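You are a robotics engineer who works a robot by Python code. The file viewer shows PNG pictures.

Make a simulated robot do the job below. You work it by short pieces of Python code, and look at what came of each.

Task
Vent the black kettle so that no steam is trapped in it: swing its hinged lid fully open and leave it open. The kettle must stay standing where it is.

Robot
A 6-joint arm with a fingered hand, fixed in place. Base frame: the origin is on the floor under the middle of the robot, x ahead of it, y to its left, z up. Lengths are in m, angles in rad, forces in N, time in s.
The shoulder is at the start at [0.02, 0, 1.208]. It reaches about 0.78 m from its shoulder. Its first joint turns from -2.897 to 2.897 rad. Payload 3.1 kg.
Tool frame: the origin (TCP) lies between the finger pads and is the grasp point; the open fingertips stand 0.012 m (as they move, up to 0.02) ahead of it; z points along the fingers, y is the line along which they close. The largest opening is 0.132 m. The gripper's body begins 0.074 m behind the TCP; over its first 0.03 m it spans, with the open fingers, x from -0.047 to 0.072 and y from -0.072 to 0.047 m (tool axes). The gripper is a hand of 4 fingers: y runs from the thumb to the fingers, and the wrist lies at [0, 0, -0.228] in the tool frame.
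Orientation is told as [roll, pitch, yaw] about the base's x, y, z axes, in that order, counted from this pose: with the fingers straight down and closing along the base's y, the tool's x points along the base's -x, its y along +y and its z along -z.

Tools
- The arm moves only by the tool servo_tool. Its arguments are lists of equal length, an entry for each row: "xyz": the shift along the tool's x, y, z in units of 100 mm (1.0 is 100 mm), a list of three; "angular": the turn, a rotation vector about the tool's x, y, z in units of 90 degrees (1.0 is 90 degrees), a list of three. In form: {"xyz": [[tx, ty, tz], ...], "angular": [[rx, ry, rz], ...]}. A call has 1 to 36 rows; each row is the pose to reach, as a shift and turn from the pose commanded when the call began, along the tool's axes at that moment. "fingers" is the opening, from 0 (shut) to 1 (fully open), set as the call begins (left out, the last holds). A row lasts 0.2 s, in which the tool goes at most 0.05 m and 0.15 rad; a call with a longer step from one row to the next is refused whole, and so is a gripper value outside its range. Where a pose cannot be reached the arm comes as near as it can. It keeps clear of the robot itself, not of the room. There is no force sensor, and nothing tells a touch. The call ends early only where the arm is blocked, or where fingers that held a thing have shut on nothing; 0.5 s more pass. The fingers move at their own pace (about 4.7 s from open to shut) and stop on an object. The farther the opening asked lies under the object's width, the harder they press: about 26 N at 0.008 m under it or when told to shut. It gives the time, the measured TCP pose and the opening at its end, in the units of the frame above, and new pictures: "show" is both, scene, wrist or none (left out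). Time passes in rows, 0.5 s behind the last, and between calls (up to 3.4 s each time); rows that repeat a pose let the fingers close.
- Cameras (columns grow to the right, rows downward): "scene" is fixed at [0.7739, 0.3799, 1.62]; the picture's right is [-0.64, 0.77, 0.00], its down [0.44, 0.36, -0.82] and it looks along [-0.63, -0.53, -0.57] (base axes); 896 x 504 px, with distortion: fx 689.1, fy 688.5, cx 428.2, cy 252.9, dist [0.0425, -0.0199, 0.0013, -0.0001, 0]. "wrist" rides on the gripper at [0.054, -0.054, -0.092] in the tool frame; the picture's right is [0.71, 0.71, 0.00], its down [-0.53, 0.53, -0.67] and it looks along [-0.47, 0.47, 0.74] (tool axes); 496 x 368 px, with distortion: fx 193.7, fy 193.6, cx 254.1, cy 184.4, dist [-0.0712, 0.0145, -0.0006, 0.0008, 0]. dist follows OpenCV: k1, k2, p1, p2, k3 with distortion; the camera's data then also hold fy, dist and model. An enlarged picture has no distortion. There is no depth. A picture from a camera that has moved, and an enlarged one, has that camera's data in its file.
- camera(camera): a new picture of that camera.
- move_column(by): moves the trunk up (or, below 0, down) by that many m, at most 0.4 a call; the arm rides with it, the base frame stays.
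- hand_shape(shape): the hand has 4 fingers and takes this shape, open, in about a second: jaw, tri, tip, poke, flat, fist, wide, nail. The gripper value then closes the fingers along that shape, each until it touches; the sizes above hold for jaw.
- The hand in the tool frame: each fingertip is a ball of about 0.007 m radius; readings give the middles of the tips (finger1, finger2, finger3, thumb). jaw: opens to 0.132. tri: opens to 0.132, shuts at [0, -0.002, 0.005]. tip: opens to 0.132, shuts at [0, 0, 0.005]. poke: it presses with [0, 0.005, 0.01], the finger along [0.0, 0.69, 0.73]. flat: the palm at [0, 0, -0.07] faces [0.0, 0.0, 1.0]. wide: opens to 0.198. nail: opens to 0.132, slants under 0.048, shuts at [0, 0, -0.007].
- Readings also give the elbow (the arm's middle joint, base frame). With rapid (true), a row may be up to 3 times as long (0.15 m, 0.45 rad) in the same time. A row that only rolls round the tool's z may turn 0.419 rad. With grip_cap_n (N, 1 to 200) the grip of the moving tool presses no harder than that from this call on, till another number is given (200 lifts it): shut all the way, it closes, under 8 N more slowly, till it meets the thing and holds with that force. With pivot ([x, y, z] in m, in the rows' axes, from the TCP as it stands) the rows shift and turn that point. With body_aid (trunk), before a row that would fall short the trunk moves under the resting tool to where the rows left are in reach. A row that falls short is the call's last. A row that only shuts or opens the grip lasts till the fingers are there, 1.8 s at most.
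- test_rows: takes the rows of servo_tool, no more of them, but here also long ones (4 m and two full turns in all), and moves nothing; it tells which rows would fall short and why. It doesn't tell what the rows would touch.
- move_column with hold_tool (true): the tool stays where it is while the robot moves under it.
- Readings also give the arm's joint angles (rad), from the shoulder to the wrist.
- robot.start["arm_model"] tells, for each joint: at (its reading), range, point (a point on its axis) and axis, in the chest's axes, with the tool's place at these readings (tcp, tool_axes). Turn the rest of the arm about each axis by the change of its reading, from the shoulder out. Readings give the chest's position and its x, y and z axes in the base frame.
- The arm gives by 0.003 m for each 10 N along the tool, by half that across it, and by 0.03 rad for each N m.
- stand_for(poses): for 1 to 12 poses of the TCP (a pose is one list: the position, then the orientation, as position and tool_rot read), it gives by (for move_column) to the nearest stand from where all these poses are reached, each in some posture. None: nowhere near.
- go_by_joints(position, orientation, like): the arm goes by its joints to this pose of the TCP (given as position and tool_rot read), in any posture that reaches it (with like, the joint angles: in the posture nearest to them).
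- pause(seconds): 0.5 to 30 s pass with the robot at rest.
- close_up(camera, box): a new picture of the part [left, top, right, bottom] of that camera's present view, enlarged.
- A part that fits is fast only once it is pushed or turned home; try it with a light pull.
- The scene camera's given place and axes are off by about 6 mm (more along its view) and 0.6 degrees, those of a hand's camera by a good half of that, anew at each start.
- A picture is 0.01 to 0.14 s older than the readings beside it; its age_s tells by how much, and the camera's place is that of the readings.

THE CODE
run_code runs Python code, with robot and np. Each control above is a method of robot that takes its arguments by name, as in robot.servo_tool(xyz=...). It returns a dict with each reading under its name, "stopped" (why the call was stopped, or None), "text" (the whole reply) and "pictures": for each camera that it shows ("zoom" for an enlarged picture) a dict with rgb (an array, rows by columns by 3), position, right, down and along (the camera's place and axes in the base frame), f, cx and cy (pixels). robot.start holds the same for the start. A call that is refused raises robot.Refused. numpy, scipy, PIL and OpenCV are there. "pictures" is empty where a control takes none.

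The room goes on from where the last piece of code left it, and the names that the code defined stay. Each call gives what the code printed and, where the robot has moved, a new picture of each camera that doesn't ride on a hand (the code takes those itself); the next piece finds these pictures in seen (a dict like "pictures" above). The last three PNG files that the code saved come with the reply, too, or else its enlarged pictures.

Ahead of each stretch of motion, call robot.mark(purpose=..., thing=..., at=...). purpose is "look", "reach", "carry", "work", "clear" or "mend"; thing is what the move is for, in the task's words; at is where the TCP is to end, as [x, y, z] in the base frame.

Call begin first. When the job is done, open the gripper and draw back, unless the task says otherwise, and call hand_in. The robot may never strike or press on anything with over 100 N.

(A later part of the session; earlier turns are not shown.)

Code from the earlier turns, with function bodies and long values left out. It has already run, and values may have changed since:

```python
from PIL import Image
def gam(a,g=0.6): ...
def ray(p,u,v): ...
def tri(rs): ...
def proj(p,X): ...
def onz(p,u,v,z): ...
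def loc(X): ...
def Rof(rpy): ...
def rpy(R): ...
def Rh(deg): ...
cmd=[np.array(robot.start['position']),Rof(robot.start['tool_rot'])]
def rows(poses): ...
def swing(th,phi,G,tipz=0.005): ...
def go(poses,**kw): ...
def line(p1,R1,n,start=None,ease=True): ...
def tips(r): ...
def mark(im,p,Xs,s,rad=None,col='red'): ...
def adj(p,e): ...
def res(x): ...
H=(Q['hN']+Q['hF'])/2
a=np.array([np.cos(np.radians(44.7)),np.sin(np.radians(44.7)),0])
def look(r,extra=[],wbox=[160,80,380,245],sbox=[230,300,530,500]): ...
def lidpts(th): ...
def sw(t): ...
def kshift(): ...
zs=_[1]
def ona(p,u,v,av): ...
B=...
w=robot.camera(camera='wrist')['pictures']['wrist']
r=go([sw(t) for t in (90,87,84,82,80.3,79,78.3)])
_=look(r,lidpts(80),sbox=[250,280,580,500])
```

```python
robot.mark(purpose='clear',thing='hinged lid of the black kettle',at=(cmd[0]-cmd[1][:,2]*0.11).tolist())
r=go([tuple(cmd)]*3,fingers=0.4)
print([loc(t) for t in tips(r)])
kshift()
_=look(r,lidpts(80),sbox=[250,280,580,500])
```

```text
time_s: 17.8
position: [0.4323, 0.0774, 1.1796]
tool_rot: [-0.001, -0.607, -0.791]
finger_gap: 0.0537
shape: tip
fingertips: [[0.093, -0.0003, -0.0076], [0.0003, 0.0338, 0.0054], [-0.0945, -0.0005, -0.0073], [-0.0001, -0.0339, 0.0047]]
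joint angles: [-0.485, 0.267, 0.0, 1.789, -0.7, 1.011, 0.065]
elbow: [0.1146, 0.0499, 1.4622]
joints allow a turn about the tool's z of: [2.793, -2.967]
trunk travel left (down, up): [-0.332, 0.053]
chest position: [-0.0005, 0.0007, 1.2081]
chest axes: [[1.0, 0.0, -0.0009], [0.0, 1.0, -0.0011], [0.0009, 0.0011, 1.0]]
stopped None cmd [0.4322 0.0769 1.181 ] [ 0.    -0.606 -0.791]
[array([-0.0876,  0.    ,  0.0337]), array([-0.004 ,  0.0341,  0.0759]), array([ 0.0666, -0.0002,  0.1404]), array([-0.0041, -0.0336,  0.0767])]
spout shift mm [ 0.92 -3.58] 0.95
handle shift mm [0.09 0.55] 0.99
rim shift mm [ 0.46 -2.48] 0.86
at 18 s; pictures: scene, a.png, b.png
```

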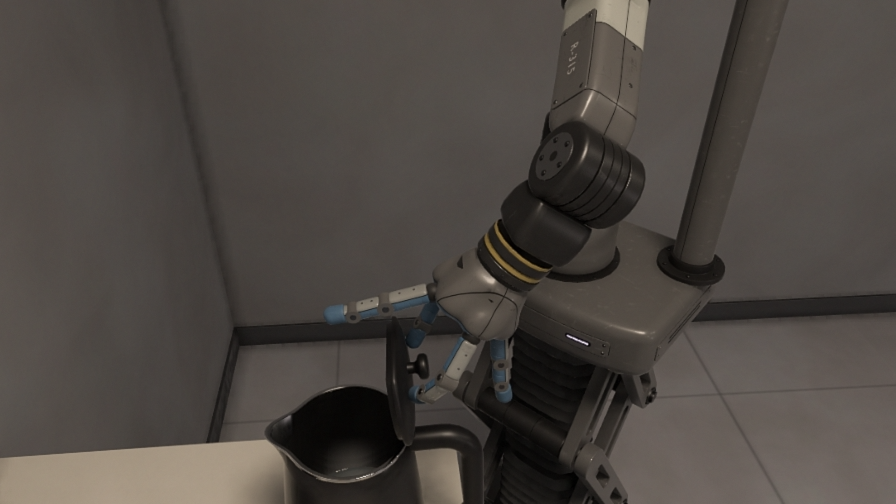

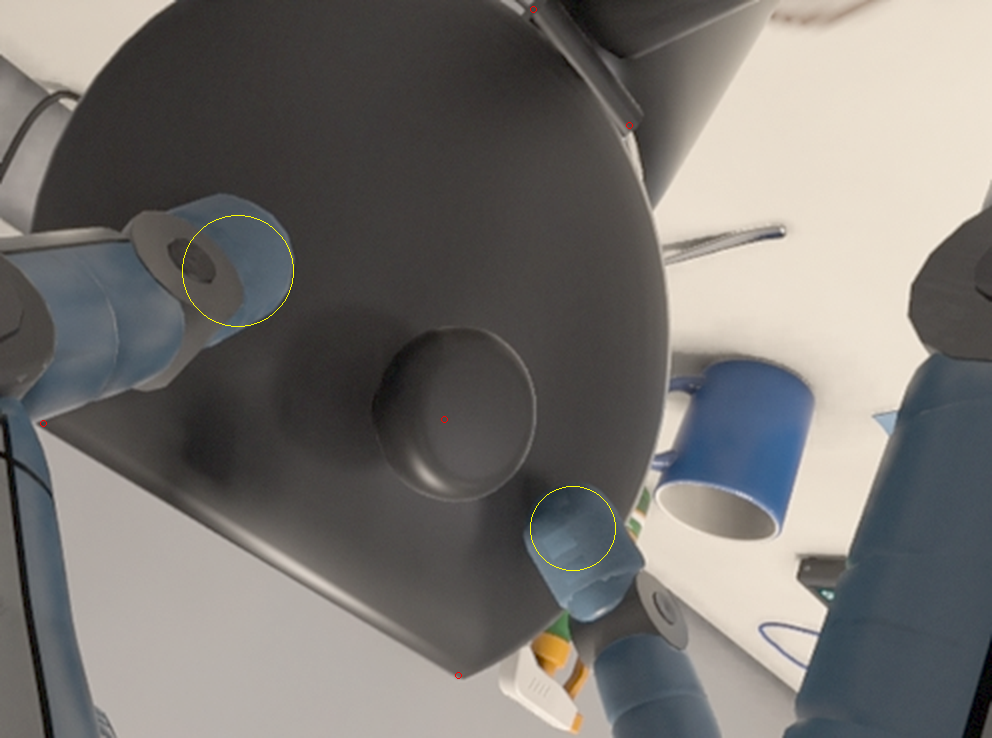

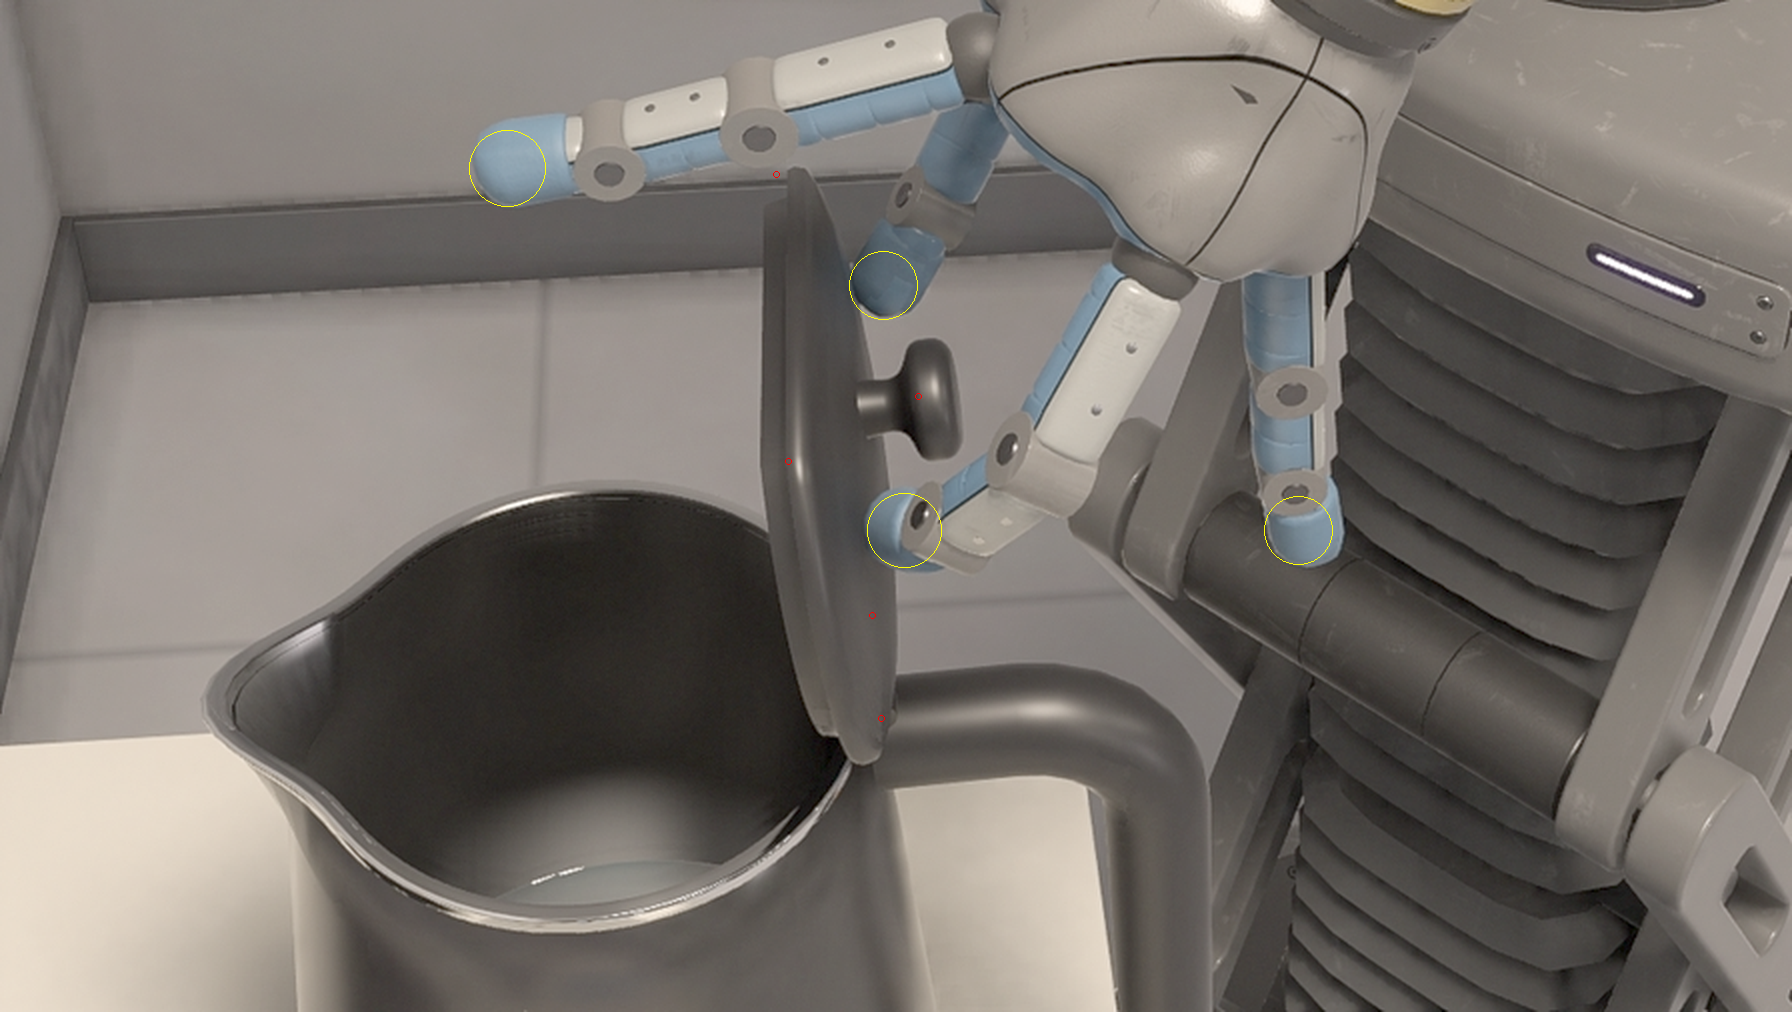

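```python
zprev=_[1]
end=(cmd[0]-cmd[1][:,2]*0.13,cmd[1])
path=line(*end,9)
t=robot.test_rows(**rows(path))['text'];print(t)
if t.startswith('every row'):
    robot.mark(purpose='clear',thing='black kettle',at=end[0].tolist())
    r=go(path,fingers=1.0)
    kshift()
    _=look(r,lidpts(80),sbox=[250,280,580,500],wbox=[100,20,400,245])
```

```text
every row is in reach
fingertips at the last pose, as now bent (base frame): [[0.323, 0.187, 1.24], [0.405, 0.151, 1.283], [0.431, 0.078, 1.347], [0.358, 0.105, 1.283]]
time_s: 20.1
position: [0.3783, 0.1312, 1.2868]
tool_rot: [-0.001, -0.607, -0.791]
finger_gap: 0.1307
shape: tip
fingertips: [[0.0921, 0.0001, -0.0056], [-0.0001, 0.0715, 0.0053], [-0.0944, 0.0, -0.0076], [-0.0001, -0.0731, 0.0047]]
joint angles: [-0.695, 0.147, 0.0, 1.546, -0.613, 1.421, -0.002]
elbow: [0.0748, 0.0477, 1.4755]
joints allow a turn about the tool's z of: [2.967, -2.967]
trunk travel left (down, up): [-0.332, 0.053]
chest position: [0.0008, 0.0019, 1.2077]
chest axes: [[1.0, 0.0, -0.0008], [0.0, 1.0, -0.0012], [0.0008, 0.0012, 1.0]]
stopped None cmd [0.3801 0.1296 1.2878] [ 0.    -0.606 -0.791]
spout shift mm [ 0.92 -3.58] 0.95
handle shift mm [0.   0.55] 0.99
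rim shift mm [ 0.46 -2.48] 0.86
at 20 s; pictures: scene, a.png, b.png
```

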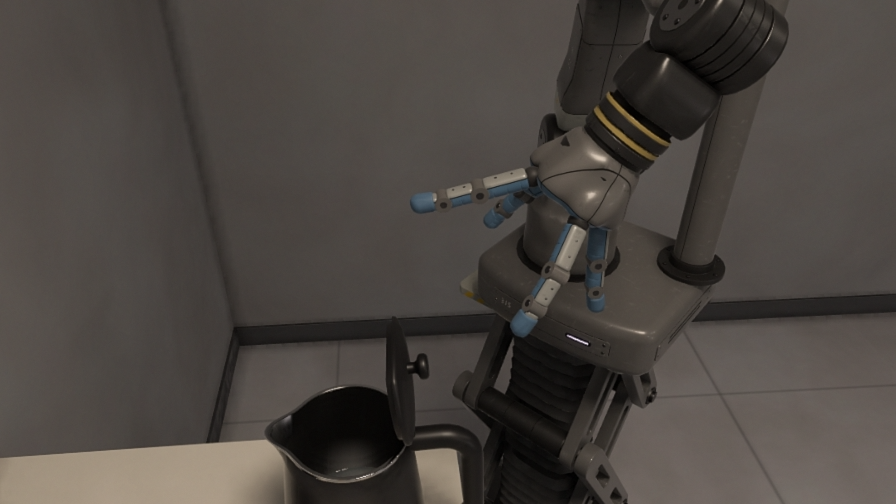

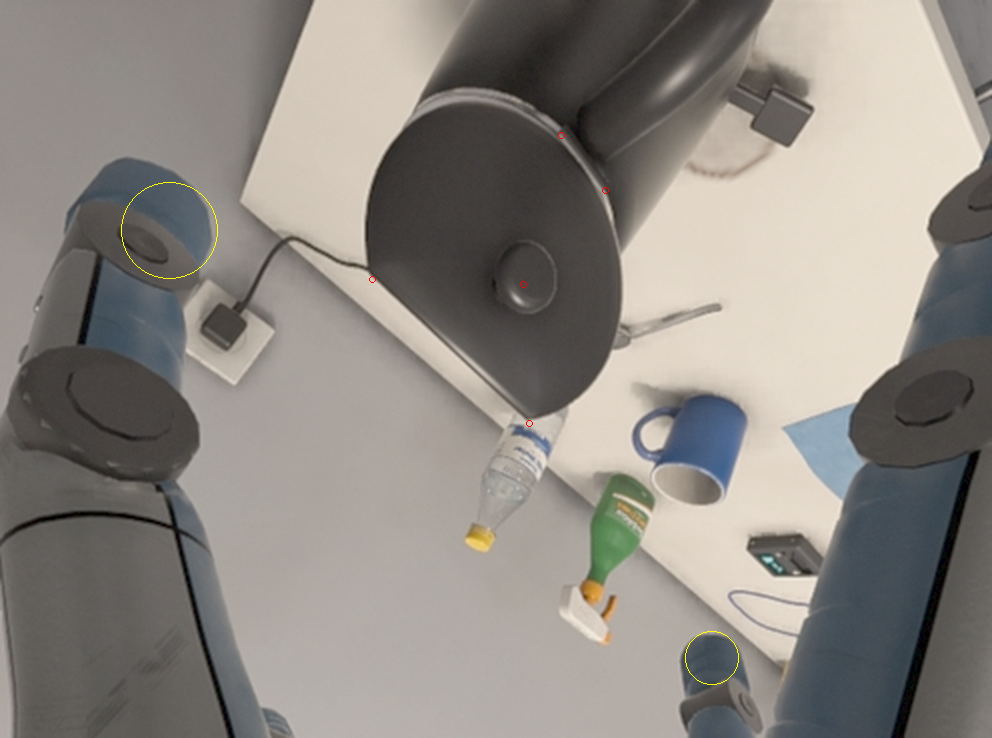

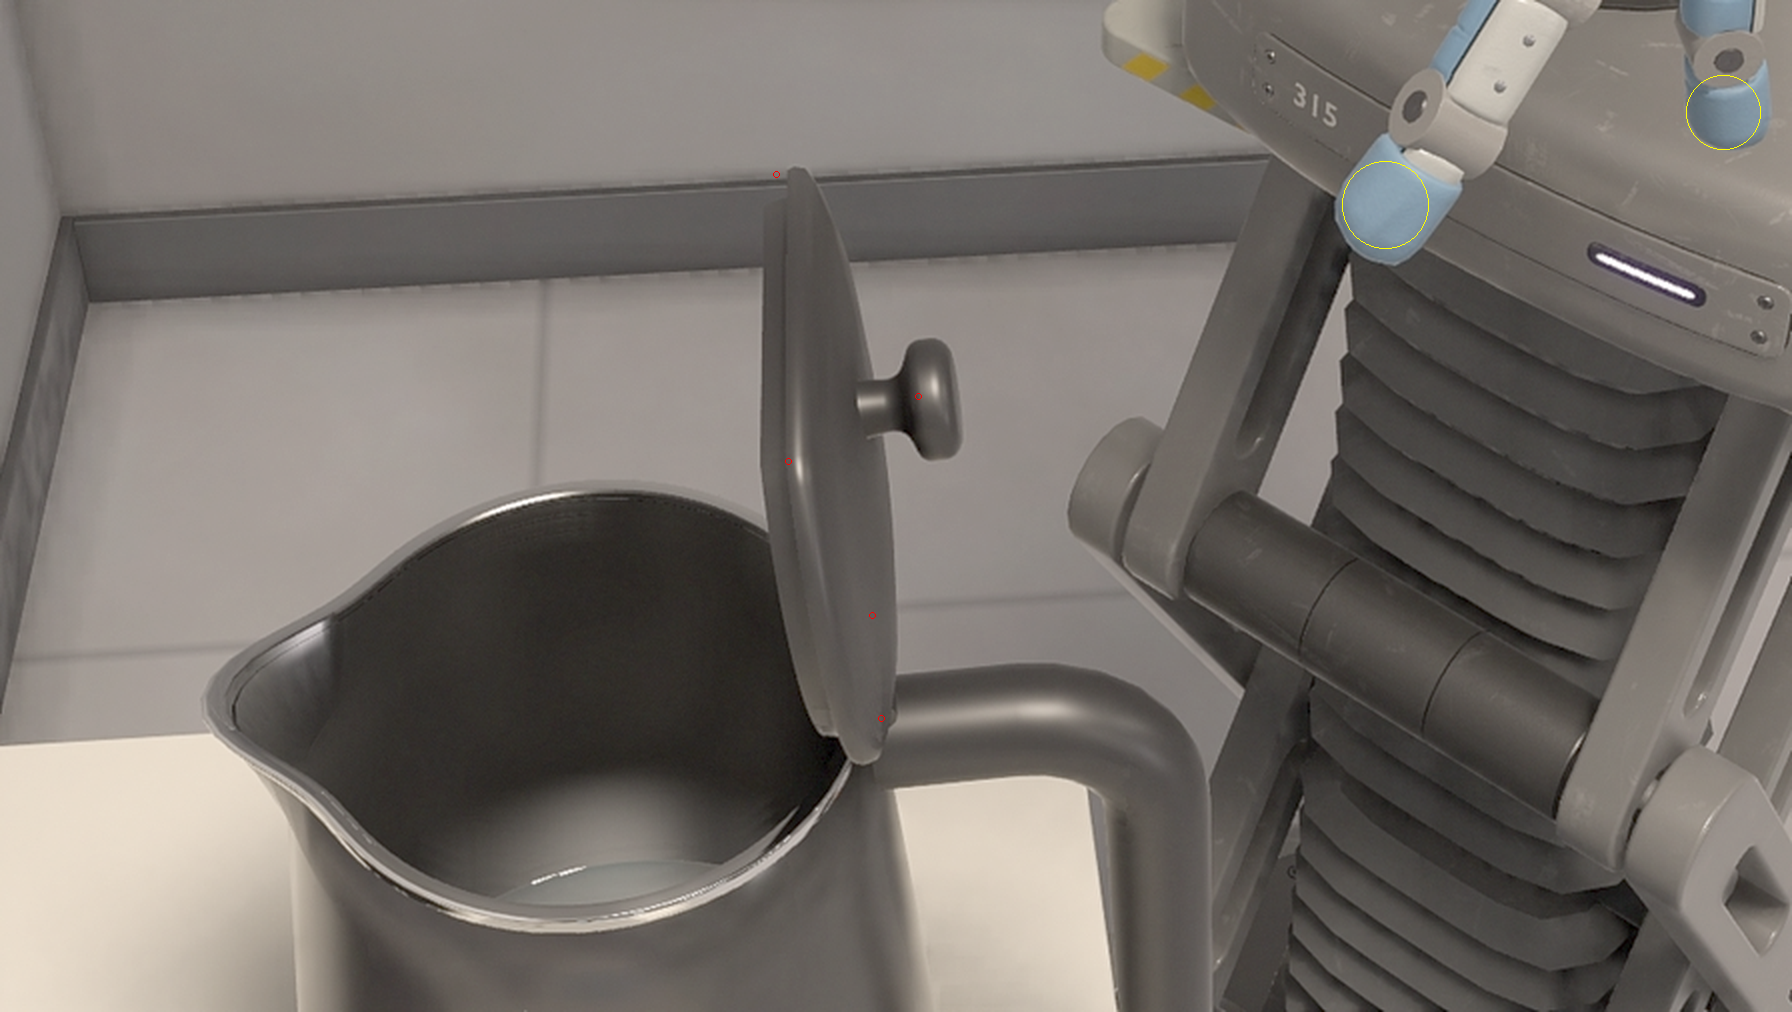

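Request:
hand_in()

```text
Handed in.
```

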